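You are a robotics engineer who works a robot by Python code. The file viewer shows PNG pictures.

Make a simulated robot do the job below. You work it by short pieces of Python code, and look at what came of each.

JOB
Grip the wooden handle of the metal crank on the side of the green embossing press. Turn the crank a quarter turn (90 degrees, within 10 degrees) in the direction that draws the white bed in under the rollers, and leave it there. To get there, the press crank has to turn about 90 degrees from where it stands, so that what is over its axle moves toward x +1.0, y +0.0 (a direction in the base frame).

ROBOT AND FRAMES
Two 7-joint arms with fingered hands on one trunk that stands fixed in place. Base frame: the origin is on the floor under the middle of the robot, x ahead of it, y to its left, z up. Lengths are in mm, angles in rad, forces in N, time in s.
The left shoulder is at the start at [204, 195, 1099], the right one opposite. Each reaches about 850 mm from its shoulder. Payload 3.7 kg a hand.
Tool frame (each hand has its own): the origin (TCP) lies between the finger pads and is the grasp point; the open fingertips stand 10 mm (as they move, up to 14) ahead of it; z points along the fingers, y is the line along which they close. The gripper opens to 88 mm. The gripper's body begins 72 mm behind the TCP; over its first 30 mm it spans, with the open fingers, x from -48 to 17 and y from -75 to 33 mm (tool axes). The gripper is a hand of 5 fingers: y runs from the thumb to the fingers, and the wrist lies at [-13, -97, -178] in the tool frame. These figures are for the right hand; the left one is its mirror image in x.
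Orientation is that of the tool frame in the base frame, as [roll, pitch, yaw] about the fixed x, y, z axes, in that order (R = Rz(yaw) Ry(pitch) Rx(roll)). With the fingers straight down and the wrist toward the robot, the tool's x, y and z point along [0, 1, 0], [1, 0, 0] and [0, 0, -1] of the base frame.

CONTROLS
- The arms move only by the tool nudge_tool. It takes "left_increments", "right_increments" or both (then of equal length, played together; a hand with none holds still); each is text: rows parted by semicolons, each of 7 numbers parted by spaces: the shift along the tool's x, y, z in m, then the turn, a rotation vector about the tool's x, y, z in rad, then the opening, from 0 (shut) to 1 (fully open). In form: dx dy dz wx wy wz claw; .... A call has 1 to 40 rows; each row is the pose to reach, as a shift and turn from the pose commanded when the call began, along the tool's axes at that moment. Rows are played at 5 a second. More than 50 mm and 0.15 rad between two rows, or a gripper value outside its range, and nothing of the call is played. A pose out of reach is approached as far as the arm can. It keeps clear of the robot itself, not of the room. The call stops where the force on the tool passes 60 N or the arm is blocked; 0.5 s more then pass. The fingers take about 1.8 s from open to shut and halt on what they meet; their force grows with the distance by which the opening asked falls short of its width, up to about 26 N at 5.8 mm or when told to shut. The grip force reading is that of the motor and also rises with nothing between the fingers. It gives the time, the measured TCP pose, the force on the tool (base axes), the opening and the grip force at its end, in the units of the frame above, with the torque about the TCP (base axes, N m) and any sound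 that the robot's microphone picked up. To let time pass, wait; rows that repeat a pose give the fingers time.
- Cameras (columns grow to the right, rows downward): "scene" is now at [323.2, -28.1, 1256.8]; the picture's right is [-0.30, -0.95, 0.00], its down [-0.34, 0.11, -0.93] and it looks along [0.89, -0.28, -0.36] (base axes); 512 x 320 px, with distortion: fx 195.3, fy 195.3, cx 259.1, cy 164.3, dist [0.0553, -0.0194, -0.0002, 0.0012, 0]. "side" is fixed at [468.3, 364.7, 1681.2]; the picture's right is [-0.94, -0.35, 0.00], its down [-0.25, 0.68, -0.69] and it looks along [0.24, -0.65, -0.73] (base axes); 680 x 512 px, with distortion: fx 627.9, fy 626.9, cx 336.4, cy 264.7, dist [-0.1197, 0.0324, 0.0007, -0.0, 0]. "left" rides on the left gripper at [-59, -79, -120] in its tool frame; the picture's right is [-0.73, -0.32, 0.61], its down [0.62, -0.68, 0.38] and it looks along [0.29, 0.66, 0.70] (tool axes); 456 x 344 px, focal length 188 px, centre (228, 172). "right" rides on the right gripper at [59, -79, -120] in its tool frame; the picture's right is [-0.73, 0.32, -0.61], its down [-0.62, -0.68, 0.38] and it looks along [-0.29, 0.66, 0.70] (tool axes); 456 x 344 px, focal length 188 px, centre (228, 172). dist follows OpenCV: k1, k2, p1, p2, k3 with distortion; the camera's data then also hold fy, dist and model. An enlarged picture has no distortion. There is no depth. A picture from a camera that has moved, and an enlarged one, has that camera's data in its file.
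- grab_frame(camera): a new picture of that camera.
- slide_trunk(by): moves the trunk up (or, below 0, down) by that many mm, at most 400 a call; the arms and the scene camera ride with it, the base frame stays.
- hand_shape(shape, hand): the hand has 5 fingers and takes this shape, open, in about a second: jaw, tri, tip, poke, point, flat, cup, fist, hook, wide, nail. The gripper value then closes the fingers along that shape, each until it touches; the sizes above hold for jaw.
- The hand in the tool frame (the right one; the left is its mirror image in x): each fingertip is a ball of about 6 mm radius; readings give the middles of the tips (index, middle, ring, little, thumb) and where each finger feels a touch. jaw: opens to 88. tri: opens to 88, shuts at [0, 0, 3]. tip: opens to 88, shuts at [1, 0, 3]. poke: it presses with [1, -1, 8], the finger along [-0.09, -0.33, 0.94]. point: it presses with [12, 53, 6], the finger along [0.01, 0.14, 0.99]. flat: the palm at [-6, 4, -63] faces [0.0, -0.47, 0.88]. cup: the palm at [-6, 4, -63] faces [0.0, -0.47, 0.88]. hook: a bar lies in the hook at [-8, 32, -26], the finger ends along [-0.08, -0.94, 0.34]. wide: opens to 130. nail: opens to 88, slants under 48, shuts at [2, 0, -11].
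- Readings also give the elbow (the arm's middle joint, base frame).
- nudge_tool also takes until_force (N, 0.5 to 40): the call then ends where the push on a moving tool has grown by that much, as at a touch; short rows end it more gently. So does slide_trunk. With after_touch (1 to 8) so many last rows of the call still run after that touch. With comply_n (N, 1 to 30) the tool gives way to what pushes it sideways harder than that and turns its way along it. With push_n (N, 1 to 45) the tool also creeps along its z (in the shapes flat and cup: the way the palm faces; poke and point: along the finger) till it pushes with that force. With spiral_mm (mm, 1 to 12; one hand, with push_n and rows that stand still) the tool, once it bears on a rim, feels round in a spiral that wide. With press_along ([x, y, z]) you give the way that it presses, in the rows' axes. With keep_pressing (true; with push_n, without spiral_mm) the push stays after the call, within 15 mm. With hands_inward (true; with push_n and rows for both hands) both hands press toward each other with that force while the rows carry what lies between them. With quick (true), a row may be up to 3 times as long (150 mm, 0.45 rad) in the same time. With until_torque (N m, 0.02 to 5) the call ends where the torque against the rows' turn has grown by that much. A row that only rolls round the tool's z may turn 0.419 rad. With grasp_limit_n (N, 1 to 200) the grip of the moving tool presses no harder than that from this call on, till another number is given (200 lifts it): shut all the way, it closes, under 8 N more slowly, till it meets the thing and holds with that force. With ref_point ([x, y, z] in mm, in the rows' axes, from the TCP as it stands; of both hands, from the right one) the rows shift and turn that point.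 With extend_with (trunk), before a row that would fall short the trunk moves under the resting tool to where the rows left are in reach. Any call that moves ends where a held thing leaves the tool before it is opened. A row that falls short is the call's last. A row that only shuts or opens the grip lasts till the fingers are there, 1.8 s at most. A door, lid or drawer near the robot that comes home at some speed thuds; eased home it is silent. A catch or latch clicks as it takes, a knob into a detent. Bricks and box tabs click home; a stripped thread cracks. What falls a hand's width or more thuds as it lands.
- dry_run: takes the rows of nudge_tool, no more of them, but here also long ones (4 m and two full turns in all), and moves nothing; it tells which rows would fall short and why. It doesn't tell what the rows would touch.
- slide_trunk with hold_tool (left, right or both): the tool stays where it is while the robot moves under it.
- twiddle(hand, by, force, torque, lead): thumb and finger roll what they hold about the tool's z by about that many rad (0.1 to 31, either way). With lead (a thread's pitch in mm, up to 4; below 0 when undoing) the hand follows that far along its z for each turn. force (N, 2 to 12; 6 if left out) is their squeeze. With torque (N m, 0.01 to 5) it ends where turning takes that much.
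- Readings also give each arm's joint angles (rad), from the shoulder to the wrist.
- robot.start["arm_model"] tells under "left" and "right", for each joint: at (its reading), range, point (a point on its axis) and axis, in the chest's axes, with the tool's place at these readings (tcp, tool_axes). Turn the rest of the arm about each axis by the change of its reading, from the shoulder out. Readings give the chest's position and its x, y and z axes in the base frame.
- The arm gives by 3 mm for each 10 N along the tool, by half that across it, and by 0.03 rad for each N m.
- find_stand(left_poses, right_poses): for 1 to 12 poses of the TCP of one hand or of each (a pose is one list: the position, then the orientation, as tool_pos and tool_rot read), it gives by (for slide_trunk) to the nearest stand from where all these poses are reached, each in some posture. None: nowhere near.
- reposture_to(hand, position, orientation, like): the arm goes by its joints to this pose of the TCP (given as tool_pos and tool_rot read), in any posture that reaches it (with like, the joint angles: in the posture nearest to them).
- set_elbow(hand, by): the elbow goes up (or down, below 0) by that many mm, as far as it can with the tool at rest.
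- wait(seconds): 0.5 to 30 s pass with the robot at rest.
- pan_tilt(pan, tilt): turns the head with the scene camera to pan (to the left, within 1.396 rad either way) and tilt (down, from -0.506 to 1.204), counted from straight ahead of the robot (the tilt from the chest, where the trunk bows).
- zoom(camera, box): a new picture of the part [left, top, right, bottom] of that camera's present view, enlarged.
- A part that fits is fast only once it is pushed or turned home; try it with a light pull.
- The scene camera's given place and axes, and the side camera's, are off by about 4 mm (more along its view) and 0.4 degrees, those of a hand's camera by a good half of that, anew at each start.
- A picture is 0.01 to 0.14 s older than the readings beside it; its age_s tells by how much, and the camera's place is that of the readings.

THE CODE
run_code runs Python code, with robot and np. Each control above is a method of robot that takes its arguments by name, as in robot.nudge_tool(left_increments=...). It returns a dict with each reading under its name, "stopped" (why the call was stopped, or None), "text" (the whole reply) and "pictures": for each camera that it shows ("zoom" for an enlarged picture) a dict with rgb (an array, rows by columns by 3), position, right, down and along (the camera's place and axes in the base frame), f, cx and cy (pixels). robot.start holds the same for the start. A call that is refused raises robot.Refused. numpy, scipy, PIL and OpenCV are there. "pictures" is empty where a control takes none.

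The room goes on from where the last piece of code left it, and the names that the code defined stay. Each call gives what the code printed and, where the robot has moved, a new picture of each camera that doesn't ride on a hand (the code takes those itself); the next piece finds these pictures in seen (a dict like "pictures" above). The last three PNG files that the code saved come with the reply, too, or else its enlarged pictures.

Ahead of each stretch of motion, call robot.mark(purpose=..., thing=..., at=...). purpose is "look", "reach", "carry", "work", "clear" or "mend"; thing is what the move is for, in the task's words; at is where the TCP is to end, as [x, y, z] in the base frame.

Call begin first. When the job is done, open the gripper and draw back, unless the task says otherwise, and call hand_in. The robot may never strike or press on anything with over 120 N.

Request:
begin()

```text
The code runs in /workdir/runs/start0.
clock: 0.0
left_tool_pos: [567.1, 188.2, 1184.1]
left_tool_rot: [-3.141, -0.001, 1.571]
left_force: [0.1, -0.1, 0.1]
left_wrist_torque: [0.01, 0.03, 0.02]
left_grip_width: 87.7
left_gripper_force: 0.1
left_shape: jaw
left_fingertips: [[-4.7, 49.6, 1.8], [8.7, 49.8, 3.6], [23.0, 49.4, -0.2], [36.2, 48.0, -16.7], [-0.6, -50.0, 1.0]]
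left_joint angles: [2.339, 0.874, -0.876, 2.086, 1.499, -2.011, 1.1]
left_elbow: [423.9, 435.8, 1167.2]
right_tool_pos: [494.6, -340.1, 1156.5]
right_tool_rot: [-3.141, -0.002, 1.571]
right_force: [0.7, 0.4, 0.3]
right_wrist_torque: [0.0, 0.0, -0.03]
right_grip_width: 87.7
right_gripper_force: 0.0
right_shape: jaw
right_fingertips: [[4.3, 48.9, 2.5], [-8.2, 49.8, 3.4], [-22.7, 49.8, 0.3], [-36.2, 48.5, -16.3], [-0.3, -50.4, 1.2]]
right_joint angles: [0.927, 1.696, 0.445, 2.204, 1.772, -1.637, 0.686]
right_elbow: [207.4, -524.0, 1161.0]
trunk travel left (down, up): [-125.0, 290.0]
chest position: [187.3, -0.3, 1110.1]
chest axes: [[0.8521, 0.0, -0.5235], [0.0, 1.0, 0.0], [0.5235, 0.0, 0.8521]]
head pan, tilt: [-0.302, 0.365]
at 0 s; pictures: scene, side
```

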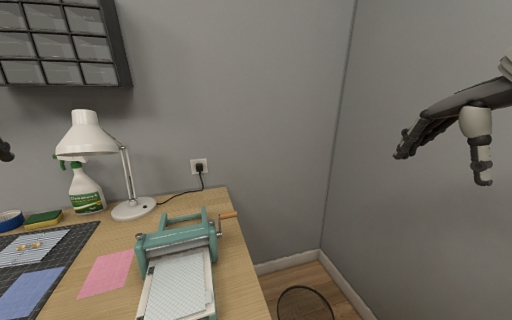

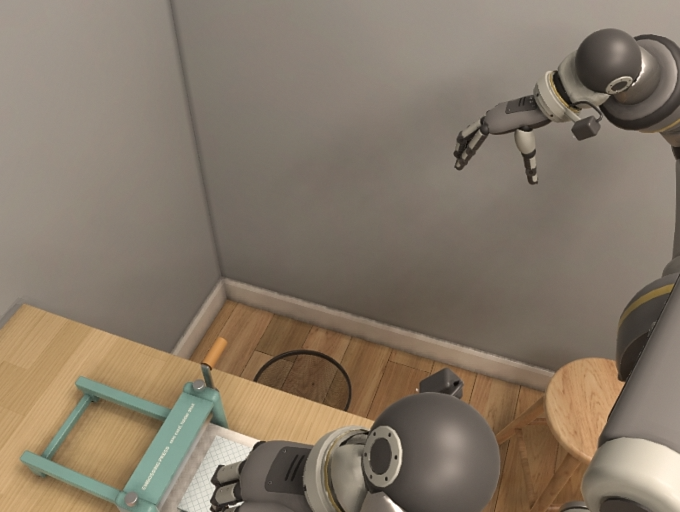

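```python
from PIL import Image
import cv2
print(robot.start.keys())
print(robot.start['arm_model'])
for k,v in robot.start['pictures'].items():
    print(k,{a:b for a,b in v.items() if a!='rgb'})
z1=robot.zoom(camera='scene',box=[180,190,260,270])
z2=robot.zoom(camera='side',box=[160,320,280,440])
z3=robot.zoom(camera='scene',box=[110,180,280,320])
for z in (z1,z2,z3):
    print({a:b for a,b in z['pictures']['zoom'].items() if a!='rgb'}, z['pictures']['zoom']['rgb'].shape)
```

```text
dict_keys(['stopped', 'text', 'clock', 'left_tool_pos', 'left_tool_rot', 'left_force', 'left_wrist_torque', 'left_grip_width', 'left_gripper_force', 'left_shape', 'left_fingertips', 'left_joint angles', 'left_elbow', 'right_tool_pos', 'right_tool_rot', 'right_force', 'right_wrist_torque', 'right_grip_width', 'right_gripper_force', 'right_shape', 'right_fingertips', 'right_joint angles', 'right_elbow', 'trunk travel left (down, up)', 'chest position', 'chest axes', 'head pan, tilt', 'pictures', 'arm_model'])
{'left': {'at': [2.33909, 0.87493, -0.87563, 2.08637, 1.49889, -2.0101, 1.10026], 'range': [[-1.15192, 2.96706], [-0.40143, 2.56563], [-2.56563, 2.56563], [0.03491, 2.51327], [-2.86234, 2.86234], [-2.00713, 2.00713], [-3.00197, 3.00197]], 'point': [[20.0, 125.0, 0.0], [20.0, 195.0, 0.0], [66.0, 271.6, 44.5], [172.8, 435.7, 174.4], [160.3, 369.1, 251.7], [109.0, 200.6, 363.9], [160.2, 200.6, 343.8]], 'axis': [[0.0, -1.0, 0.0], [-0.6949, 0.0, 0.7191], [-0.4609, -0.7675, -0.4455], [0.8872, -0.4106, -0.2105], [0.2458, 0.8067, -0.5374], [-0.3258, -0.4534, -0.8296], [-0.9308, 0.0, 0.3655]], 'slides': [False, False, False, False, False, False, False], 'tcp': [284.6, 188.0, 263.1], 'tool_axes': [[0.0, 1.0, -0.0001], [0.8521, 0.0001, 0.5234], [0.5234, 0.0, -0.8521]]}, 'right': {'at': [0.92607,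 1.69716, 0.44593, 2.20505, 1.77221, -1.63625, 0.68574], 'range': [[-1.15192, 2.96706], [-0.40143, 2.56563], [-2.56563, 2.56563], [0.03491, 2.51327], [-2.86234, 2.86234], [-2.00713, 2.00713], [-3.00197, 3.00197]], 'point': [[20.0, -125.0, 0.0], [20.0, -195.0, 0.0], [9.9, -294.0, 7.6], [-7.5, -523.5, 54.6], [15.3, -484.4, 146.8], [61.5, -352.5, 302.1], [112.7, -352.5, 282.0]], 'axis': [[0.0, -1.0, 0.0], [-0.601, 0.0, -0.7992], [-0.1008, -0.992, 0.0758], [-0.9745, 0.1138, 0.1933], [0.2211, 0.6316, 0.7431], [0.2318, -0.7741, 0.5891], [0.9308, 0.0005, -0.3655]], 'slides': [False, False, False, False, False, False, False], 'tcp': [237.1, -339.8, 201.2], 'tool_axes': [[-0.0004, 1.0, 0.0005], [0.8521, 0.0, 0.5234], [0.5234, 0.0007, -0.8521]]}}
scene {'position': array([ 323.2,  -28.1, 1256.8]), 'right': array([-0.2978, -0.9546,  0.    ]), 'down': array([-0.3402,  0.1061, -0.9344]), 'along': array([ 0.892 , -0.2782, -0.3564]), 'f': 195.3, 'cx': 259.1, 'cy': 164.3, 'fy': 195.3, 'dist': array([ 0.0553, -0.0194, -0.0002,  0.0012,  0.    ]), 'model': 'radial', 'age_s': 0.033}
right {'position': array([ 413.7, -280.8, 1276.1]), 'right': array([ 0.3234, -0.7259,  0.6071]), 'down': array([-0.6811, -0.624 , -0.3831]), 'along': array([ 0.6569, -0.2896, -0.6962]), 'f': 187.9, 'cx': 228.0, 'cy': 172.0, 'age_s': 0.025}
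left {'position': array([ 488.5,  129.5, 1305.8]), 'right': array([-0.3224, -0.7262, -0.6071]), 'down': array([-0.6812,  0.6234, -0.3839]), 'along': array([ 0.6572,  0.2897, -0.6958]), 'f': 187.9, 'cx': 228.0, 'cy': 172.0, 'age_s': 0.02}
side {'position': array([ 468.3,  364.7, 1681.2]), 'right': array([-0.9383, -0.3459,  0.    ]), 'down': array([-0.251 ,  0.6808, -0.6881]), 'along': array([ 0.238 , -0.6456, -0.7256]), 'f': 627.9, 'cx': 336.4, 'cy': 264.7, 'fy': 626.9, 'dist': array([-0.1197,  0.0324,  0.0007, -0.    ,  0.    ]), 'model': 'radial', 'age_s': 0.098}
{'position': array([ 323.2,  -28.1, 1256.8]), 'right': array([-0.2978, -0.9546,  0.    ]), 'down': array([-0.3402,  0.1061, -0.9344]), 'along': array([ 0.892 , -0.2782, -0.3564]), 'f': 793.4, 'cx': 413.6, 'cy': -103.7, 'age_s': 0.033} (320, 512, 3)
{'position': array([ 468.3,  364.7, 1681.2]), 'right': array([-0.9383, -0.3459,  0.    ]), 'down': array([-0.251 ,  0.6808, -0.6881]), 'along': array([ 0.238 , -0.6456, -0.7256]), 'f': 2614.6, 'cx': 831.5, 'cy': -231.3, 'age_s': 0.098} (513, 680, 3)
{'position': array([ 323.2,  -28.1, 1256.8]), 'right': array([-0.2978, -0.9546,  0.    ]), 'down': array([-0.3402,  0.1061, -0.9344]), 'along': array([ 0.892 , -0.2782, -0.3564]), 'f': 458.5, 'cx': 402.6, 'cy': -36.2, 'age_s': 0.033} (320, 512, 3)
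at 0 s; pictures: 002_zoom.png, 003_zoom.png, 004_zoom.png
```

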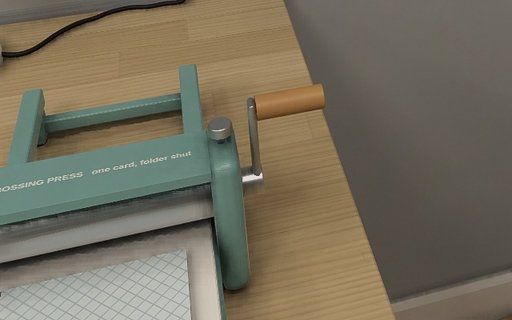

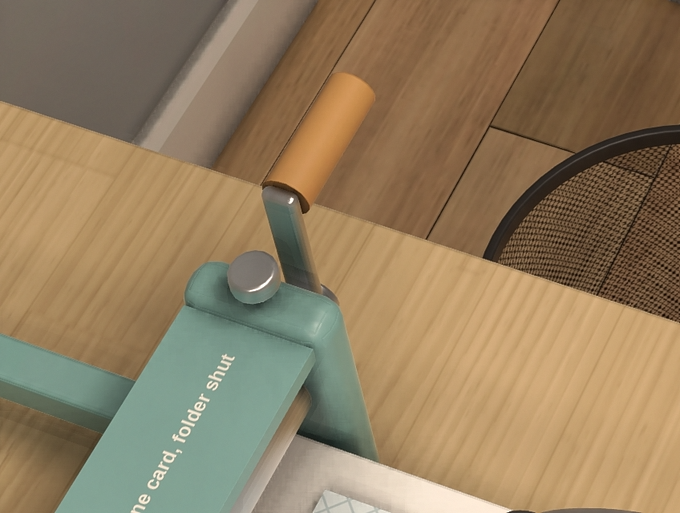

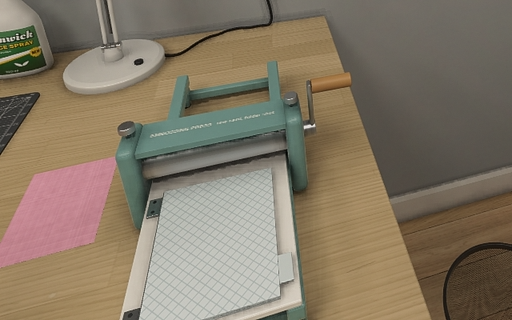

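```python
za=robot.zoom(camera='scene',box=[205,200,250,245])['pictures']['zoom']
zb=robot.zoom(camera='side',box=[175,325,255,405])['pictures']['zoom']
def save(p,name,s=1):
    im=Image.fromarray(p['rgb'].astype(np.uint8))
    if s!=1: im=im.resize((int(im.width*s),int(im.height*s)),Image.BICUBIC)
    im.save(name)
save(za,'a.png',2);save(zb,'b.png',1.5)
r=robot.grab_frame(camera='right')['pictures']['right']
l=robot.grab_frame(camera='left')['pictures']['left']
Image.fromarray(np.hstack([l['rgb'],r['rgb']]).astype(np.uint8)).resize((1824,688),Image.BICUBIC).save('c.png')
for z in (za,zb):
    print({a:b for a,b in z.items() if a!='rgb'}, z['rgb'].shape)
```

```text
{'position': array([ 323.2,  -28.1, 1256.8]), 'right': array([-0.2978, -0.9546,  0.    ]), 'down': array([-0.3402,  0.1061, -0.9344]), 'along': array([ 0.892 , -0.2782, -0.3564]), 'f': 1403.7, 'cx': 481.9, 'cy': -255.5, 'age_s': 0.033} (320, 512, 3)
{'position': array([ 468.3,  364.7, 1681.2]), 'right': array([-0.9383, -0.3459,  0.    ]), 'down': array([-0.251 ,  0.6808, -0.6881]), 'along': array([ 0.238 , -0.6456, -0.7256]), 'f': 3936.0, 'cx': 1108.6, 'cy': -379.5, 'age_s': 0.098} (513, 680, 3)
at 0 s; pictures: a.png, b.png, c.png
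```

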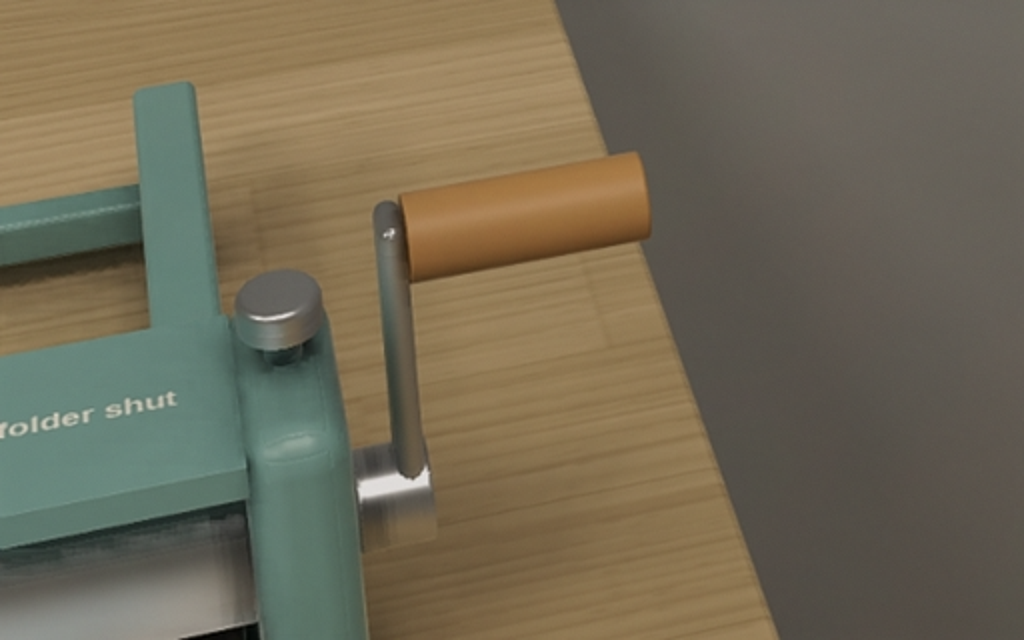

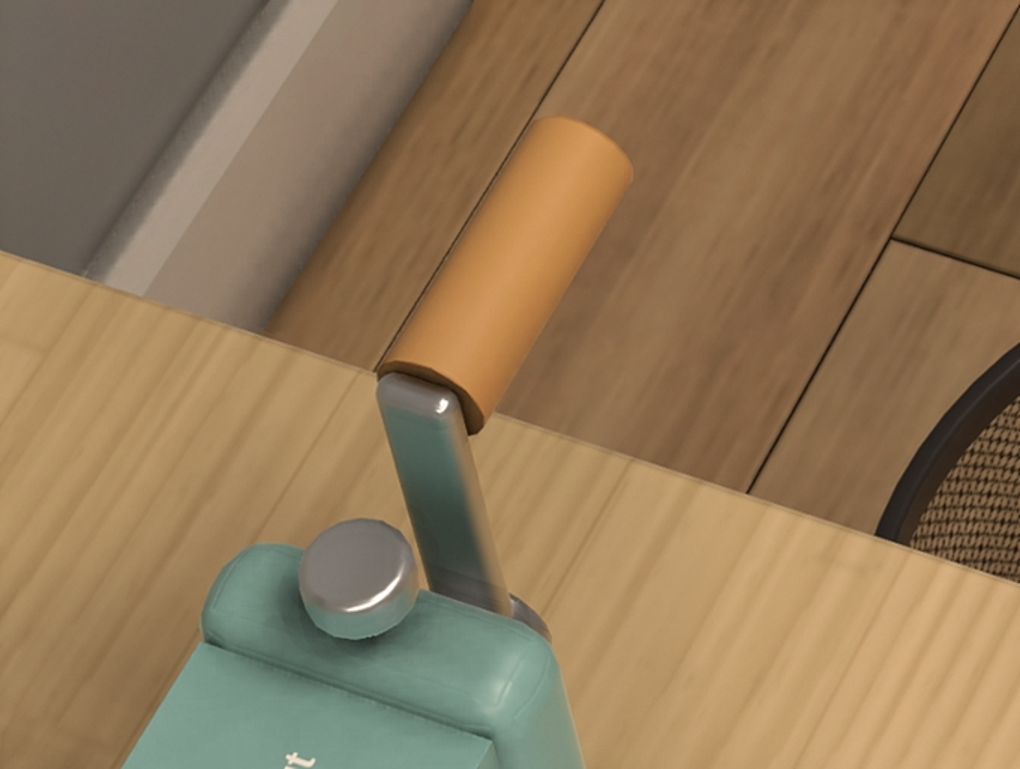

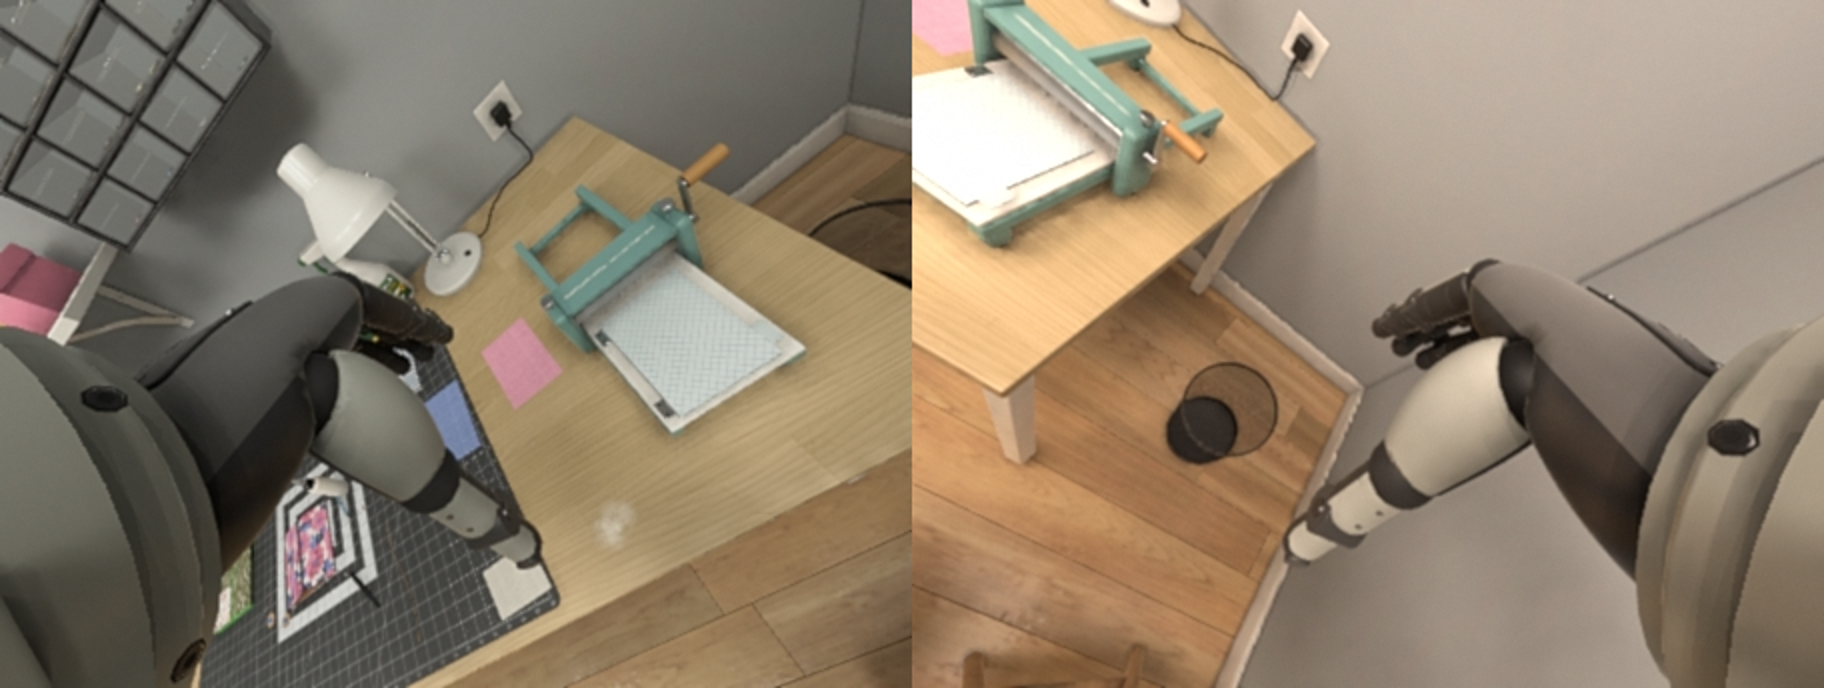

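```python
zr=robot.zoom(camera='right',box=[95,40,165,100])['pictures']['zoom']
zl=robot.zoom(camera='left',box=[310,60,380,130])['pictures']['zoom']
save(zr,'a.png',2.2);save(zl,'b.png',2.2)
for z in (zr,zl):
    print({a:b for a,b in z.items() if a!='rgb'}, z['rgb'].shape)
```

```text
{'position': array([ 413.7, -280.8, 1276.1]), 'right': array([ 0.3234, -0.7259,  0.6071]), 'down': array([-0.6811, -0.624 , -0.3831]), 'along': array([ 0.6569, -0.2896, -0.6962]), 'f': 1077.2, 'cx': 789.9, 'cy': 756.8, 'age_s': 0.025} (344, 456, 3)
{'position': array([ 488.5,  129.5, 1305.8]), 'right': array([-0.3224, -0.7262, -0.6071]), 'down': array([-0.6812,  0.6234, -0.3839]), 'along': array([ 0.6572,  0.2897, -0.6958]), 'f': 923.3, 'cx': -347.0, 'cy': 550.4, 'age_s': 0.02} (344, 456, 3)
at 0 s; pictures: a.png, b.png
```

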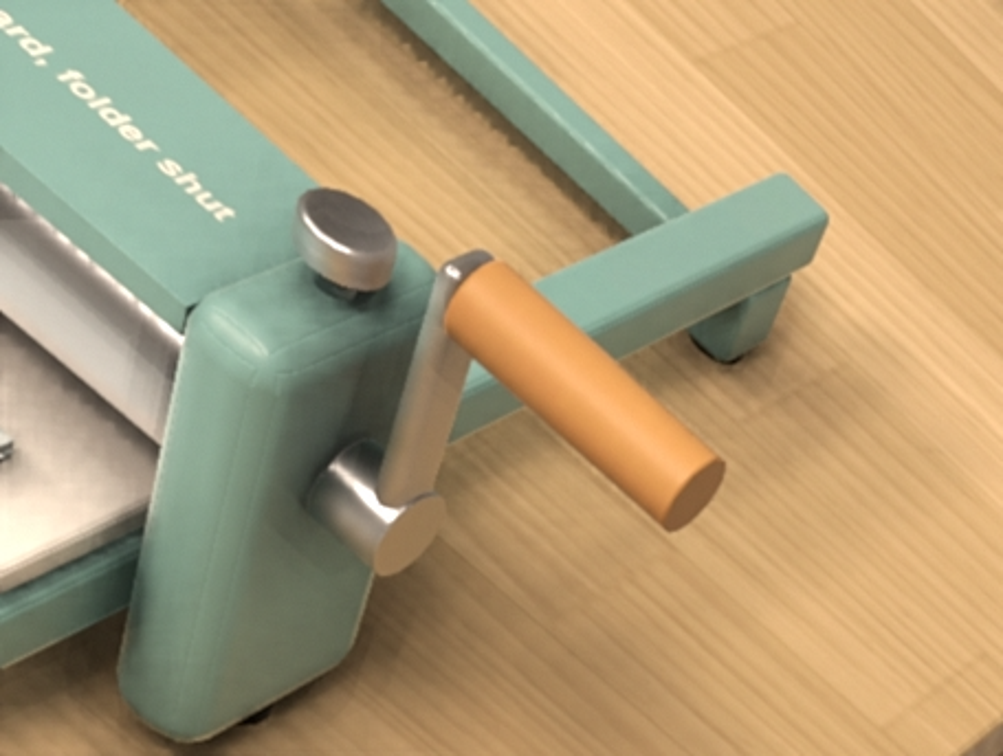

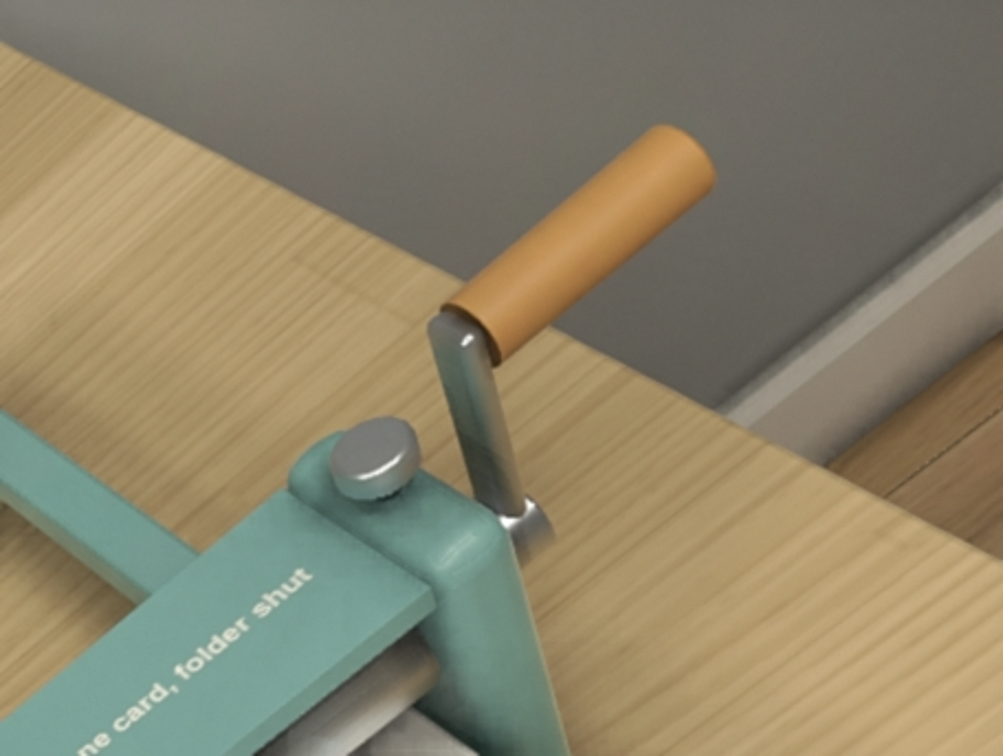

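```python
def ray(p,u,v,s=1):
    u=(u+0.5)/s-0.5; v=(v+0.5)/s-0.5
    d=p['along']+p['right']*(u-p['cx'])/p['f']+p['down']*(v-p['cy'])/p['f']
    return p['position'].astype(float),d/np.linalg.norm(d)
def tri(rs):
    A=np.zeros((3,3));b=np.zeros(3)
    for o,d in rs:
        M=np.eye(3)-np.outer(d,d);A+=M;b+=M@o
    x=np.linalg.solve(A,b)
    return x,[round(float(np.linalg.norm(np.cross(x-o,d))),1) for o,d in rs]
def proj(p,X,s=1):
    d=np.array(X)-p['position'];z=d@p['along']
    return np.array([(p['cx']+p['f']*(d@p['right'])/z+.5)*s-.5,(p['cy']+p['f']*(d@p['down'])/z+.5)*s-.5])
np.set_printoptions(precision=2,suppress=True)
Ho,e=tri([ray(za,644,194.5,2),ray(zb,585,148,1.5),ray(zr,696,494,2.2),ray(zl,685,156,2.2)]);print(Ho,e)
Hi,e=tri([ray(za,406,238.5,2),ray(zb,431,398,1.5),ray(zr,473,298,2.2),ray(zl,471,335,2.2)]);print(Hi,e)
K,e=tri([ray(za,278,294,2),ray(zb,357,565,1.5),ray(zr,346,222,2.2),ray(zl,374,446,2.2)]);print(K,e)
Hb,e=tri([ray(za,432,489,2),ray(zr,409,534,2.2)]);print(Hb,e)
for n,X in (('Ho',Ho),('Hi',Hi),('K',K),('Hb',Hb)):
    print(n,proj(za,X,2),proj(zb,X,1.5),proj(zr,X,2.2),proj(zl,X,2.2))
print(tri([ray(za,644,194.5,2),ray(zr,696,494,2.2)]),tri([ray(za,406,238.5,2),ray(zr,473,298,2.2)]),tri([ray(za,278,294,2),ray(zr,346,222,2.2)]))
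```

```text
[ 832.84 -115.22  897.8 ] [0.8, 3.6, 2.0, 2.0]
[832.73 -63.63 897.46] [0.5, 3.6, 2.5, 2.0]
[832.44 -36.68 889.64] [0.6, 3.3, 2.1, 1.9]
[829.94 -64.82 833.57] [1.0, 1.0]
Ho [646.86 196.6 ] [586.13 170.26] [703.45 487.91] [690.95 145.73]
Hi [405.99 241.28] [435.49 420.61] [483.7  292.07] [476.22 325.81]
K [278.77 296.7 ] [361.69 585.99] [354.8 216.5] [377.61 437.44]
Hb [433.75 493.19] [512.07 638.29] [410.31 529.7 ] [536.59 506.28]
(array([ 831.44, -114.81,  897.98]), [1.2, 1.2]) (array([829.3 , -63.81, 899.07]), [1.3, 1.3]) (array([829.88, -36.86, 890.8 ]), [1.2, 1.2])
at 0 s; pictures: none, as the robot has not moved
```

```python
from scipy.spatial.transform import Rotation as Rot
def Rphi(phi):
    p=np.radians(phi)
    z=np.array([np.sin(p),0,-np.cos(p)]);y=np.array([np.cos(p),0,np.sin(p)])
    return np.column_stack([np.cross(y,z),y,z])
def pose(P,R): return [float(a) for a in P]+[float(a) for a in Rot.from_matrix(R).as_euler('xyz')]
C=np.array([831.,-89,833.]);Rr=65
def arcP(t): return C+Rr*np.array([np.sin(np.radians(t)),0,np.cos(np.radians(t))])
import warnings;warnings.filterwarnings('ignore')
for p0,p1 in ((60,-30),(70,-20),(60,0),(45,0),(30,30),(45,45),(15,15),(0,0)):
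    ps=[pose(arcP(t),Rphi(p0+(p1-p0)*t/90)) for t in (0,30,60,90)]
    r=robot.find_stand(right_poses=ps)
    print(p0,p1,r['text'])
# side grasp
for y0 in (0,-45,-90):
    ps=[]
    for t in (0,30,60,90):
        R=Rot.from_euler('y',t+y0,degrees=True).as_matrix()@np.array([[0,1,0],[0,0,1],[1,0,0.]])
        ps.append(pose(arcP(t),R))
    print('side',y0,robot.find_stand(right_poses=ps)['text'])
# table corner (far right) in several views
S=robot.start['pictures']
def rayd(p,u,v):
    Kk=np.array([[p['f'],0,p['cx']],[0,p.get('fy',p['f']),p['cy']],[0,0,1]])
    n=cv2.undistortPoints(np.array([[[u,v]]],float),Kk,np.array(p.get('dist',np.zeros(5))))[0,0]
    d=p['along']+p['right']*n[0]+p['down']*n[1]
    return p['position'].astype(float),d/np.linalg.norm(d)
print(tri([rayd(S['scene'],226,186),rayd(S['side'],24,304),rayd(S['left'],575/2,117/2),rayd(S['right'],(1315-912)/2,143/2)]))
```

```text
60 -30 by: None
70 -20 by: -100.0
60 0 by: -100.0
45 0 by: -100.0
30 30 by: -100.0
45 45 by: -100.0
15 15 by: -100.0
0 0 by: -100.0
side 0 by: None
side -45 by: -100.0
side -90 by: -100.0
(array([1317.26, -144.86,  746.8 ]), [4.2, 5.1, 4.3, 4.4])
at 0 s; pictures: scene, side
```

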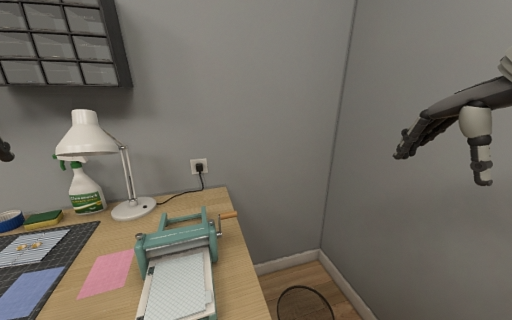

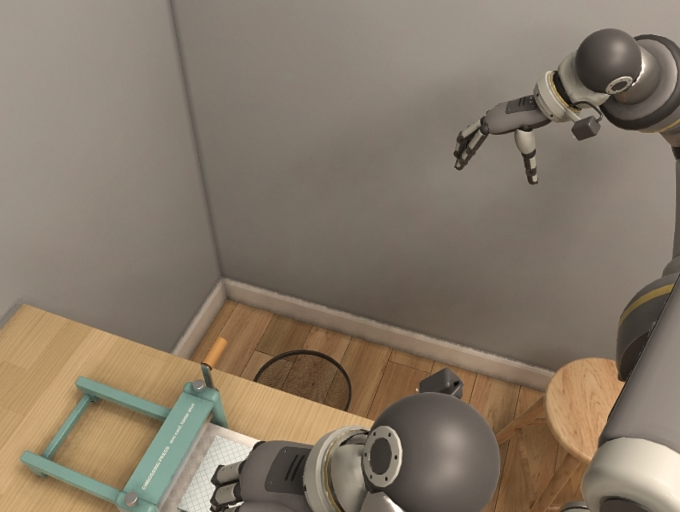

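```python
for t,ph in ((0,70),(0,60),(0,45),(0,30),(0,0),(90,45),(90,30),(90,15),(90,0),(90,-10),(90,-20),(90,-25)):
    print(t,ph,robot.find_stand(right_poses=[pose(arcP(t),Rphi(ph))])['text'])
def cur(r,h='right'):
    return np.array(r[h+'_tool_pos'],float),Rot.from_euler('xyz',r[h+'_tool_rot']).as_matrix()
def rows(P0,R0,seq):
    out=[]
    for P,R,g in seq:
        d=R0.T@(np.array(P)-P0)/1000;w=Rot.from_matrix(R0.T@R).as_rotvec()
        out.append(' '.join('%.5f'%a for a in (*d,*w))+' %.3f'%g)
    return '; '.join(out)
P0,R0=cur(robot.start)
for p0,p1 in ((70,-20),(60,0),(45,45)):
    seq=[(arcP(0)-60*Rphi(p0)[:,2],Rphi(p0),1)]+[(arcP(t),Rphi(p0+(p1-p0)*t/90),1) for t in range(0,91,15)]
    print(p0,p1,robot.dry_run(right_increments=rows(P0,R0,seq))['text'])
```

```text
0 70 by: 0.0
0 60 by: 0.0
0 45 by: 0.0
0 30 by: 0.0
0 0 by: -100.0
90 45 by: -100.0
90 30 by: -100.0
90 15 by: -100.0
90 0 by: -100.0
90 -10 by: -100.0
90 -20 by: -100.0
90 -25 by: None
70 -20 right hand would fall short: row 1, 2, 3, 4, 5, 6, 7, 8 (row 1: joint 4 at its end (1 is at the shoulder); short by 284.0 mm and 0.785 rad; the last pose is in reach with the trunk moved by -50.0 mm; with extend_with the robot looks for a place from which the rows are in reach)
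right fingertips at the last pose, as now bent (base frame): [[941.0, -84.0, 815.0], [942.0, -98.0, 813.0], [943.0, -112.0, 816.0], [947.0, -125.0, 832.0], [849.0, -89.0, 849.0]]
60 0 right hand would fall short: row 2, 3, 4, 5, 6, 7, 8 (row 2: joint 1, 2 at its end (1 is at the shoulder); short by 20.0 mm and 0.0 rad; another posture of the arm reaches the last pose; with extend_with the robot looks for a place from which the rows are in reach)
right fingertips at the last pose, as now bent (base frame): [[945.0, -84.0, 831.0], [946.0, -98.0, 830.0], [946.0, -112.0, 833.0], [944.0, -125.0, 849.0], [846.0, -89.0, 832.0]]
45 45 right hand would fall short: row 3, 4, 5, 6, 7, 8 (row 3: joint 1, 2 at its end (1 is at the shoulder); short by 7.0 mm and 0.0 rad; another posture of the arm reaches the last pose; with extend_with the robot looks for a place from which the rows are in reach)
right fingertips at the last pose, as now bent (base frame): [[932.0, -84.0, 867.0], [933.0, -98.0, 867.0], [931.0, -112.0, 869.0], [919.0, -125.0, 879.0], [861.0, -89.0, 797.0]]
at 0 s; pictures: scene, side
```

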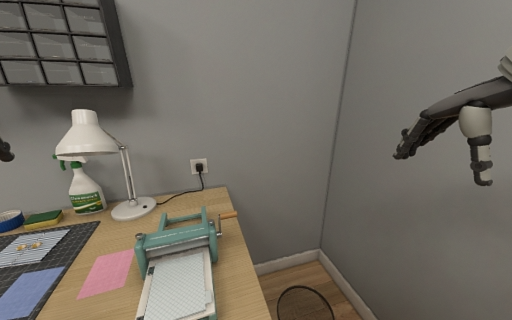

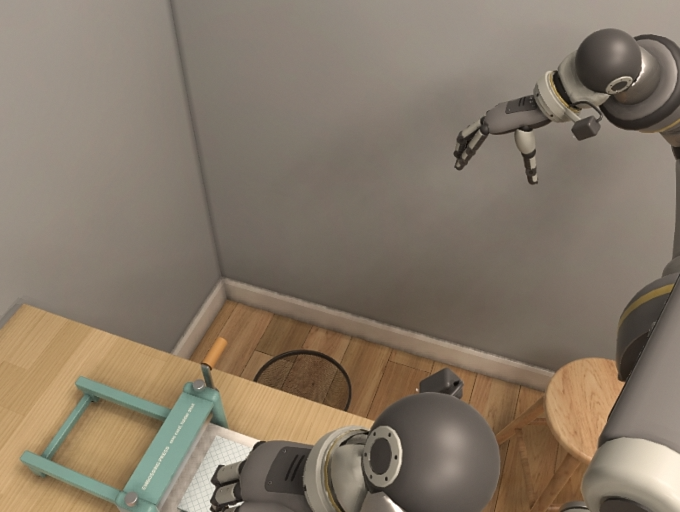

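```python
robot.mark(purpose='reach',thing='wooden handle of the crank',at=[831,-89,898])
r=robot.slide_trunk(by=-100);print(r['text'])
P0,R0=cur(r)
def interp(Pa,Ra,Pb,Rb,s):
    return Pa+(Pb-Pa)*s, Ra@Rot.from_rotvec(Rot.from_matrix(Ra.T@Rb).as_rotvec()*s).as_matrix()
for p0,p1 in ((70,-20),(65,-15),(60,-10),(60,0),(45,0),(45,45)):
    Pp=arcP(0)-60*Rphi(p0)[:,2]
    seq=[(*interp(P0,R0,Pp,Rphi(p0),s),1) for s in np.linspace(0,1,11)[1:]]+[(arcP(t),Rphi(p0+(p1-p0)*t/90),1) for t in range(0,91,15)]
    print(p0,p1,robot.dry_run(right_increments=rows(P0,R0,seq))['text'])
```

```text
clock: 1.7
left_tool_pos: [565.2, 187.8, 1086.2]
left_tool_rot: [3.141, -0.002, 1.572]
left_force: [0.3, -0.3, -0.3]
left_wrist_torque: [0.01, 0.02, 0.02]
left_grip_width: 87.7
left_gripper_force: 0.0
left_shape: jaw
left_fingertips: [[-4.7, 49.6, 1.8], [8.7, 49.8, 3.6], [23.0, 49.4, -0.2], [36.2, 48.0, -16.7], [-0.6, -50.0, 1.0]]
left_joint angles: [2.8, 0.958, -0.901, 2.238, 1.719, -2.014, 1.258]
left_elbow: [462.5, 455.5, 1086.6]
right_tool_pos: [492.7, -340.6, 1057.7]
right_tool_rot: [3.14, 0.001, 1.568]
right_force: [0.2, -0.5, 0.6]
right_wrist_torque: [0.03, -0.02, 0.02]
right_grip_width: 87.4
right_gripper_force: 0.0
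right_shape: jaw
right_fingertips: [[4.3, 48.9, 2.5], [-8.2, 49.8, 3.4], [-22.7, 49.8, 0.3], [-36.2, 48.5, -16.3], [-0.3, -50.4, 1.2]]
right_joint angles: [1.297, 1.513, 0.679, 2.313, 1.855, -1.95, 0.773]
right_elbow: [292.1, -529.9, 1005.3]
trunk travel left (down, up): [-25.0, 390.0]
chest position: [257.7, 1.2, 1010.6]
chest axes: [[0.6504, 0.0, -0.7596], [0.0, 1.0, -0.0001], [0.7596, 0.0, 0.6504]]
head pan, tilt: [-0.302, 0.365]
70 -20 right hand would fall short: row 3, 4, 5, 6, 7, 8, 9, 10, 11, 12, 13, 15, 16, 17 (row 3: joint 4 at its end (1 is at the shoulder); short by 38.0 mm and 0.122 rad; another posture of the arm reaches the last pose; with extend_with the robot looks for a place from which the rows are in reach)
right fingertips at the last pose, as now bent (base frame): [[942.0, -81.0, 813.0], [943.0, -95.0, 812.0], [944.0, -109.0, 815.0], [947.0, -122.0, 830.0], [849.0, -87.0, 848.0]]
65 -15 right hand would fall short: row 3, 4, 5, 6, 7, 8, 9, 10, 11, 12, 15, 16, 17 (row 3: joint 4 at its end (1 is at the shoulder); short by 31.0 mm and 0.087 rad; another posture of the arm reaches the last pose; with extend_with the robot looks for a place from which the rows are in reach)
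right fingertips at the last pose, as now bent (base frame): [[943.0, -81.0, 817.0], [944.0, -95.0, 816.0], [945.0, -109.0, 819.0], [947.0, -122.0, 835.0], [848.0, -87.0, 844.0]]
60 -10 right hand would fall short: row 3, 4, 5, 6, 7, 8, 9, 10, 11, 12, 15, 16, 17 (row 3: joint 4 at its end (1 is at the shoulder); short by 20.0 mm and 0.052 rad; another posture of the arm reaches the last pose; with extend_with the robot looks for a place from which the rows are in reach)
right fingertips at the last pose, as now bent (base frame): [[944.0, -81.0, 821.0], [945.0, -95.0, 820.0], [946.0, -109.0, 823.0], [947.0, -122.0, 839.0], [847.0, -87.0, 840.0]]
60 0 right hand would fall short: row 3, 4, 5, 6, 7, 8, 9, 10, 11, 12, 16, 17 (row 3: joint 4 at its end (1 is at the shoulder); short by 20.0 mm and 0.052 rad; another posture of the arm reaches the last pose; with extend_with the robot looks for a place from which the rows are in reach)
right fingertips at the last pose, as now bent (base frame): [[946.0, -81.0, 830.0], [947.0, -95.0, 829.0], [947.0, -109.0, 832.0], [945.0, -122.0, 848.0], [847.0, -87.0, 831.0]]
45 0 right hand would fall short: row 5, 6, 15, 16, 17 (row 5: joint 4 at its end (1 is at the shoulder); short by 42.0 mm and 0.087 rad; another posture of the arm reaches the last pose; with extend_with the robot looks for a place from which the rows are in reach)
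right fingertips at the last pose, as now bent (base frame): [[946.0, -81.0, 830.0], [947.0, -95.0, 829.0], [947.0, -109.0, 832.0], [945.0, -122.0, 848.0], [847.0, -87.0, 831.0]]
45 45 right hand would fall short: row 5, 6 (row 5: joint 4 at its end (1 is at the shoulder); short by 42.0 mm and 0.087 rad; another posture of the arm reaches the last pose; with extend_with the robot looks for a place from which the rows are in reach)
right fingertips at the last pose, as now bent (base frame): [[933.0, -82.0, 865.0], [934.0, -96.0, 865.0], [932.0, -110.0, 867.0], [919.0, -123.0, 877.0], [862.0, -87.0, 796.0]]
at 2 s; pictures: scene, side
```

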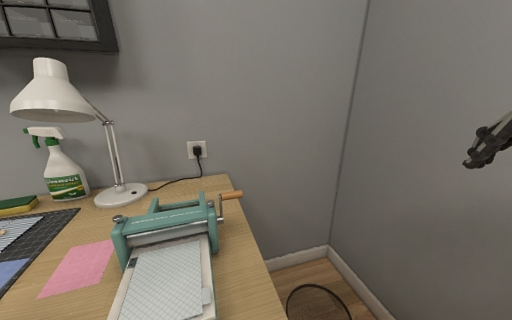

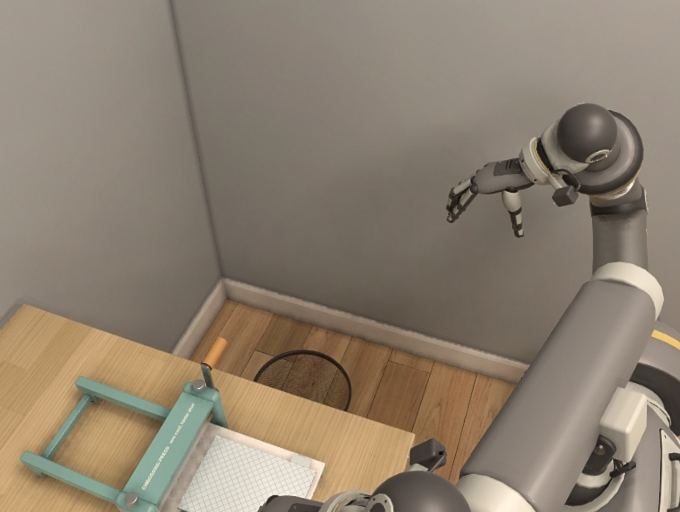

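```python
from scipy.optimize import least_squares
M=robot.start['arm_model']['right']
at=np.array(M['at']);rng=np.array(M['range']);pts=np.array(M['point']);axs=np.array(M['axis']);axs/=np.linalg.norm(axs,axis=1)[:,None]
def fk(q,rd):
    cp=np.array(rd['chest position']);cR=np.array(rd['chest axes']).T
    R=np.eye(3);t=np.zeros(3);J=[]
    for i in range(7):
        J.append(cp+cR@(R@pts[i]+t))
        Ri=Rot.from_rotvec(axs[i]*(q[i]-at[i])).as_matrix()
        t=t+R@(pts[i]-Ri@pts[i]);R=R@Ri
    return cp+cR@(R@np.array(M['tcp'])+t),cR@R@np.array(M['tool_axes']).T,np.array(J)
rd=r
q0=np.array(rd['right_joint angles'])
print(fk(q0,rd))
def ik(P,R,q,rd,w=2.0):
    def f(x):
        p,Rm,_=fk(x,rd)
        return np.r_[p-P,200*Rot.from_matrix(Rm@R.T).as_rotvec(),w*(x-q)]
    s=least_squares(f,np.clip(q,rng[:,0]+.011,rng[:,1]-.011),bounds=(rng[:,0]+.01,rng[:,1]-.01))
    return s.x,np.linalg.norm(s.fun[:6])
rs=np.random.RandomState(0)
for t,ph in ((0,70),(0,60),(0,45),(90,0),(90,-10),(90,-20)):
    print(t,ph)
    sols=[]
    for k in range(14):
        q,e=ik(arcP(t),Rphi(ph),rng[:,0]+rs.rand(7)*(rng[:,1]-rng[:,0]),rd,0.05)
        if e<1: sols.append(q)
    for q in sorted(sols,key=lambda q:q[2]): print('  ',q,fk(q,rd)[2][3])
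```

```text
(array([ 493.62, -338.61, 1057.9 ]), array([[ 0.,  1.,  0.],
       [ 1., -0., -0.],
       [-0.,  0., -1.]]), array([[ 270.71, -123.8 ,  995.42],
       [ 270.71, -193.8 ,  995.43],
       [ 273.11, -293.44,  990.27],
       [ 292.1 , -527.12, 1004.96],
       [ 331.95, -486.21, 1090.33],
       [ 396.65, -350.88, 1235.74],
       [ 429.79, -351.01, 1191.83]]))
0 70
   [ 1.92  0.7  -1.36  2.02 -0.71 -1.26  1.62] [ 511.23 -386.14  865.82]
   [ 1.48  0.51 -0.81  2.02 -0.79 -0.96  1.26] [ 461.69 -336.92  761.58]
   [ 1.37  0.41 -0.67  2.02 -0.79 -0.86  1.13] [ 444.44 -307.93  733.83]
   [ 1.12 -0.2  -0.15  2.02 -0.35 -0.42  0.12] [ 380.94 -123.5   687.92]
   [ 1.1  -0.31 -0.08  2.02 -0.16 -0.4  -0.17] [375.17 -90.98 695.14]
   [ 1.1  -0.39 -0.02  2.02  0.01 -0.39 -0.4 ] [371.85 -66.33 703.57]
   [ 1.1  -0.39 -0.02  2.02  0.01 -0.39 -0.4 ] [371.85 -66.33 703.57]
   [ 1.1  -0.39 -0.02  2.02  0.01 -0.39 -0.4 ] [371.85 -66.33 703.57]
   [ 1.1  -0.39 -0.02  2.02  0.01 -0.39 -0.4 ] [371.85 -66.33 703.57]
0 60
   [ 1.56  0.52 -0.81  2.06 -0.5  -1.09  1.1 ] [ 478.04 -340.34  778.22]
   [ 1.52  0.49 -0.76  2.06  2.64  1.07 -2.1 ] [ 472.78 -330.91  767.37]
   [ 1.42  0.38 -0.63  2.06 -0.51 -1.    0.9 ] [ 458.07 -300.79  740.29]
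   [ 1.4   0.35 -0.59  2.06  2.64  0.98 -2.29] [ 454.27 -292.27  734.18]
   [ 1.19 -0.17 -0.18  2.06 -0.32 -0.72  0.12] [ 402.95 -132.45  694.76]
   [ 1.16 -0.39 -0.04  2.06 -0.17 -0.66 -0.25] [389.9  -65.85 710.68]
   [ 1.16 -0.39 -0.04  2.06 -0.17 -0.66 -0.25] [389.9  -65.84 710.69]
   [-0.9   2.41  1.5   2.06 -0.37 -1.37  1.71] [ 533.8  -392.74  941.99]
   [-0.95  2.41  1.56  2.06 -0.38 -1.35  1.67] [ 530.85 -393.1   930.19]
0 45
   [ 2.09  0.7  -1.29  2.07 -0.02 -1.34  1.37] [ 529.47 -387.53  910.84]
   [-0.28  2.56  0.93  2.07  0.16 -1.29  2.06] [ 542.63 -357.78 1099.47]
   [-0.75  2.41  1.5   2.07  0.05 -1.34  1.62] [ 538.54 -393.07  980.87]
90 0
   [ 2.96  0.25 -2.46  1.35 -1.48  0.65 -2.03] [ 565.68 -257.74 1138.79]
   [ 2.1   0.37 -0.95  1.35  0.68 -1.48  0.73] [ 578.19 -290.64  907.56]
   [ 1.89  0.13 -0.48  1.35  0.28 -1.64  0.43] [ 568.2  -223.03  846.13]
   [ 1.81 -0.16 -0.07  1.35 -0.13 -1.66  0.11] [ 553.97 -138.24  827.12]
   [ 1.81 -0.32  0.14  1.35 -0.34 -1.62 -0.06] [545.98 -93.66 834.64]
   [ 1.83 -0.39  0.24  1.35 -0.44 -1.59 -0.13] [542.23 -73.44 842.31]
   [ 1.83 -0.39  0.24  1.35 -0.44 -1.59 -0.13] [542.23 -73.44 842.31]
90 -10
   [ 2.72  0.34 -2.03  1.15 -1.52  1.03 -2.3 ] [ 583.9  -278.94 1074.86]
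   [ 1.98  0.06 -0.41  1.15 -2.85  1.73 -2.79] [ 581.65 -200.59  873.3 ]
   [ 1.97  0.05 -0.4   1.15  0.27 -1.74  0.35] [ 581.29 -197.98  872.27]
   [ 1.94 -0.31  0.2   1.15 -0.37 -1.72 -0.05] [564.87 -97.23 869.74]
90 -20
   [ 2.78  0.17 -2.3   0.89 -1.03  1.07 -2.58] [ 589.62 -227.31 1089.35]
   [ 2.74  0.2  -2.19  0.89 -1.14  1.11 -2.55] [ 591.4  -234.88 1079.79]
   [ 2.41  0.27 -1.37  0.89  1.26 -1.47  0.61] [ 599.58 -252.88  995.09]
   [ 2.22  0.17 -0.86  0.89  0.8  -1.66  0.5 ] [ 599.07 -228.74  944.38]
at 2 s; pictures: none, as the robot has not moved
```

```python
ph0=70
Pp=arcP(0)-55*Rphi(ph0)[:,2]
for seed in ([1.92,0.7,-1.36,2.02,-0.71,-1.26,1.62],[1.6,0.6,-1.0,2.02,-0.75,-1.05,1.4],[1.3,0.5,-0.7,2.02,-0.75,-0.9,1.1]):
    qp,e=ik(Pp,Rphi(ph0),np.array(seed),rd,0.5)
    print('qp',qp,e)
    for s in np.linspace(0,1,9):
        p,Rm,J=fk(q0+(qp-q0)*s,rd)
        print('  ',p,'z',Rm[:,2],'elb',J[3],'wr',J[5])
    q=qp
    for t in range(0,91,15):
        q,e=ik(arcP(t),Rphi(ph0-t),q,rd,0.5);print('   arc',t,q,round(e,2),fk(q,rd)[2][3])
zs=robot.zoom(camera='scene',box=[205,183,253,231])['pictures']['zoom'];save(zs,'a.png',2)
print({a:b for a,b in zs.items() if a!='rgb'})
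for X in (Ho,Hi,K,Hb): print(proj(zs,X,2))
```

```text
qp [ 1.9   0.75 -1.36  2.22 -0.68 -1.38  1.52] 0.0004272403838557776
   [ 493.62 -338.61 1057.9 ] z [ 0. -0. -1.] elb [ 292.1  -527.12 1004.96] wr [ 396.65 -350.88 1235.74]
   [ 560.41 -357.36 1029.55] z [ 0.08  0.06 -0.99] elb [ 313.4  -524.58  975.25] wr [ 448.27 -359.8  1198.65]
   [ 622.11 -367.83  996.63] z [ 0.18  0.05 -0.98] elb [ 337.87 -517.64  947.83] wr [ 496.86 -354.01 1155.68]
   [ 677.62 -365.28  964.51] z [ 0.28  0.   -0.96] elb [ 364.65 -506.31  923.6 ] wr [ 539.49 -332.84 1109.59]
   [ 725.87 -346.28  938.38] z [ 0.4  -0.07 -0.92] elb [ 392.81 -490.85  903.27] wr [ 573.07 -297.65 1062.73]
   [ 764.88 -308.56  921.63] z [ 0.53 -0.14 -0.83] elb [ 421.37 -471.76  887.36] wr [ 594.86 -251.71 1016.69]
   [ 790.78 -251.31  914.83] z [ 0.68 -0.17 -0.71] elb [ 449.44 -449.68  876.17] wr [ 603.06 -199.81  972.15]
   [ 797.76 -176.23  915.19] z [ 0.83 -0.13 -0.54] elb [ 476.21 -425.37  869.79] wr [ 597.32 -147.74  928.98]
   [779.32 -89.   916.81] z [ 0.94  0.   -0.34] elb [ 501.08 -399.63  868.12] wr [ 579.04 -101.59  886.66]
   arc 0 [ 1.92  0.7  -1.36  2.02 -0.71 -1.26  1.62] 0.0 [ 511.34 -386.19  866.1 ]
   arc 15 [ 2.02  0.69 -1.32  2.01 -0.29 -1.26  1.46] 0.0 [ 525.17 -384.11  892.1 ]
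   arc 30 [ 2.12  0.66 -1.28  1.92  0.1  -1.26  1.31] 0.0 [ 539.96 -375.08  916.18]
   arc 45 [ 2.19  0.6  -1.24  1.77  0.44 -1.29  1.14] 0.0 [ 555.18 -358.19  934.64]
   arc 60 [ 2.24  0.51 -1.2   1.55  0.72 -1.36  0.96] 0.0 [ 570.93 -332.34  947.3 ]
   arc 75 [ 2.28  0.39 -1.16  1.27  0.92 -1.45  0.77] 0.0 [ 586.45 -296.32  957.47]
   arc 90 [ 2.32  0.24 -1.14  0.89  1.06 -1.56  0.57] 0.0 [ 599.94 -245.24  970.79]
qp [ 1.58  0.64 -0.99  2.22 -0.74 -1.19  1.3 ] 0.0004846429919175471
   [ 493.62 -338.61 1057.9 ] z [ 0. -0. -1.] elb [ 292.1  -527.12 1004.96] wr [ 396.65 -350.88 1235.74]
   [ 563.63 -356.85 1030.89] z [ 0.11  0.06 -0.99] elb [ 313.43 -524.25  970.43] wr [ 447.21 -362.93 1196.98]
   [ 627.43 -368.52  998.59] z [ 0.22  0.06 -0.97] elb [ 336.11 -516.22  936.98] wr [ 494.48 -361.11 1151.72]
   [ 683.63 -368.05  965.63] z [ 0.33  0.02 -0.94] elb [ 359.56 -503.05  905.36] wr [ 535.98 -344.5  1102.82]
   [ 731.31 -351.04  937.08] z [ 0.45 -0.04 -0.89] elb [ 383.17 -484.98  876.22] wr [ 569.13 -313.61 1053.15]
   [ 768.87 -314.47  917.  ] z [ 0.57 -0.11 -0.81] elb [ 406.3  -462.41  850.15] wr [ 591.54 -270.33 1005.22]
   [ 793.05 -257.09  907.51] z [ 0.71 -0.13 -0.69] elb [ 428.37 -435.9   827.59] wr [ 601.27 -217.77  960.9 ]
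   [ 798.65 -180.27  908.34] z [ 0.84 -0.1  -0.54] elb [ 448.83 -406.14  808.81] wr [ 597.17 -159.99  921.29]
   [779.32 -89.   916.81] z [ 0.94  0.   -0.34] elb [ 467.23 -373.89  793.97] wr [ 579.04 -101.58  886.66]
   arc 0 [ 1.61  0.6  -0.99  2.02 -0.77 -1.07  1.39] 0.0 [ 479.7  -360.73  795.19]
   arc 15 [ 1.74  0.59 -0.97  2.01 -0.35 -1.17  1.2 ] 0.0 [ 504.77 -358.54  823.03]
   arc 30 [ 1.86  0.55 -0.94  1.92  0.01 -1.28  1.04] 0.0 [ 528.39 -347.79  848.69]
   arc 45 [ 1.95  0.49 -0.9   1.77  0.31 -1.38  0.9 ] 0.0 [ 549.67 -329.01  870.77]
   arc 60 [ 2.04  0.4  -0.87  1.55  0.53 -1.49  0.77] 0.0 [ 568.71 -303.13  891.08]
   arc 75 [ 2.12  0.3  -0.85  1.27  0.68 -1.59  0.64] 0.0 [ 585.33 -270.35  912.97]
   arc 90 [ 2.21  0.17 -0.84  0.89  0.78 -1.67  0.49] 0.0 [ 598.93 -227.02  942.37]
qp [ 1.33  0.46 -0.69  2.22 -0.75 -0.99  1.05] 0.0003881681873551747
   [ 493.62 -338.61 1057.9 ] z [ 0. -0. -1.] elb [ 292.1  -527.12 1004.96] wr [ 396.65 -350.88 1235.74]
   [ 567.11 -354.33 1030.92] z [ 0.13  0.08 -0.99] elb [ 315.06 -523.37  962.77] wr [ 446.85 -366.93 1193.88]
   [ 633.43 -364.22  998.09] z [ 0.26  0.1  -0.96] elb [ 337.43 -512.64  921.04] wr [ 493.45 -368.5  1144.94]
   [ 690.65 -362.54  963.44] z [ 0.38  0.07 -0.92] elb [ 358.64 -495.07  880.78] wr [ 534.09 -354.61 1092.29]
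   [ 737.57 -344.71  932.14] z [ 0.5   0.02 -0.87] elb [ 378.16 -471.01  842.95] wr [ 566.44 -325.49 1039.48]
   [ 772.87 -307.86  909.1 ] z [ 0.61 -0.03 -0.79] elb [ 395.48 -441.    808.45] wr [ 588.45 -282.62  989.91]
   [ 794.21 -251.21  897.98] z [ 0.73 -0.07 -0.68] elb [ 410.18 -405.8   778.08] wr [ 598.49 -228.6   946.56]
   [ 797.86 -176.64  900.62] z [ 0.85 -0.06 -0.53] elb [ 421.89 -366.31  752.48] wr [ 595.48 -166.89  911.68]
   [779.32 -89.   916.81] z [ 0.94  0.   -0.34] elb [ 430.36 -323.52  732.14] wr [ 579.04 -101.58  886.67]
   arc 0 [ 1.38  0.42 -0.68  2.02 -0.8  -0.87  1.15] 0.0 [ 446.33 -311.41  736.65]
   arc 15 [ 1.54  0.43 -0.7   2.01 -0.38 -1.08  0.93] 0.0 [ 482.5  -314.54  766.93]
   arc 30 [ 1.67  0.39 -0.68  1.92 -0.07 -1.27  0.78] 0.0 [ 514.14 -304.06  794.86]
   arc 45 [ 1.79  0.33 -0.64  1.77  0.17 -1.44  0.68] 0.0 [ 541.08 -285.65  821.92]
   arc 60 [ 1.9   0.26 -0.61  1.55  0.33 -1.58  0.58] 0.0 [ 563.51 -262.79  849.98]
   arc 75 [ 2.01  0.18 -0.59  1.27  0.45 -1.68  0.5 ] 0.0 [ 581.91 -236.55  881.52]
   arc 90 [ 2.14  0.08 -0.58  0.89  0.52 -1.74  0.39] 0.0 [ 596.66 -204.3   922.68]
{'position': array([ 408.7,  -28. , 1140.7]), 'right': array([-0.3 , -0.95, -0.  ]), 'down': array([-0.34,  0.11, -0.93]), 'along': array([ 0.89, -0.28, -0.36]), 'f': 1310.7, 'cx': 457.2, 'cy': -125.1, 'age_s': 0.021}
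[684.29 145.48]
[405.62 189.52]
[257.19 251.44]
[437.19 491.66]
at 2 s; pictures: a.png
```

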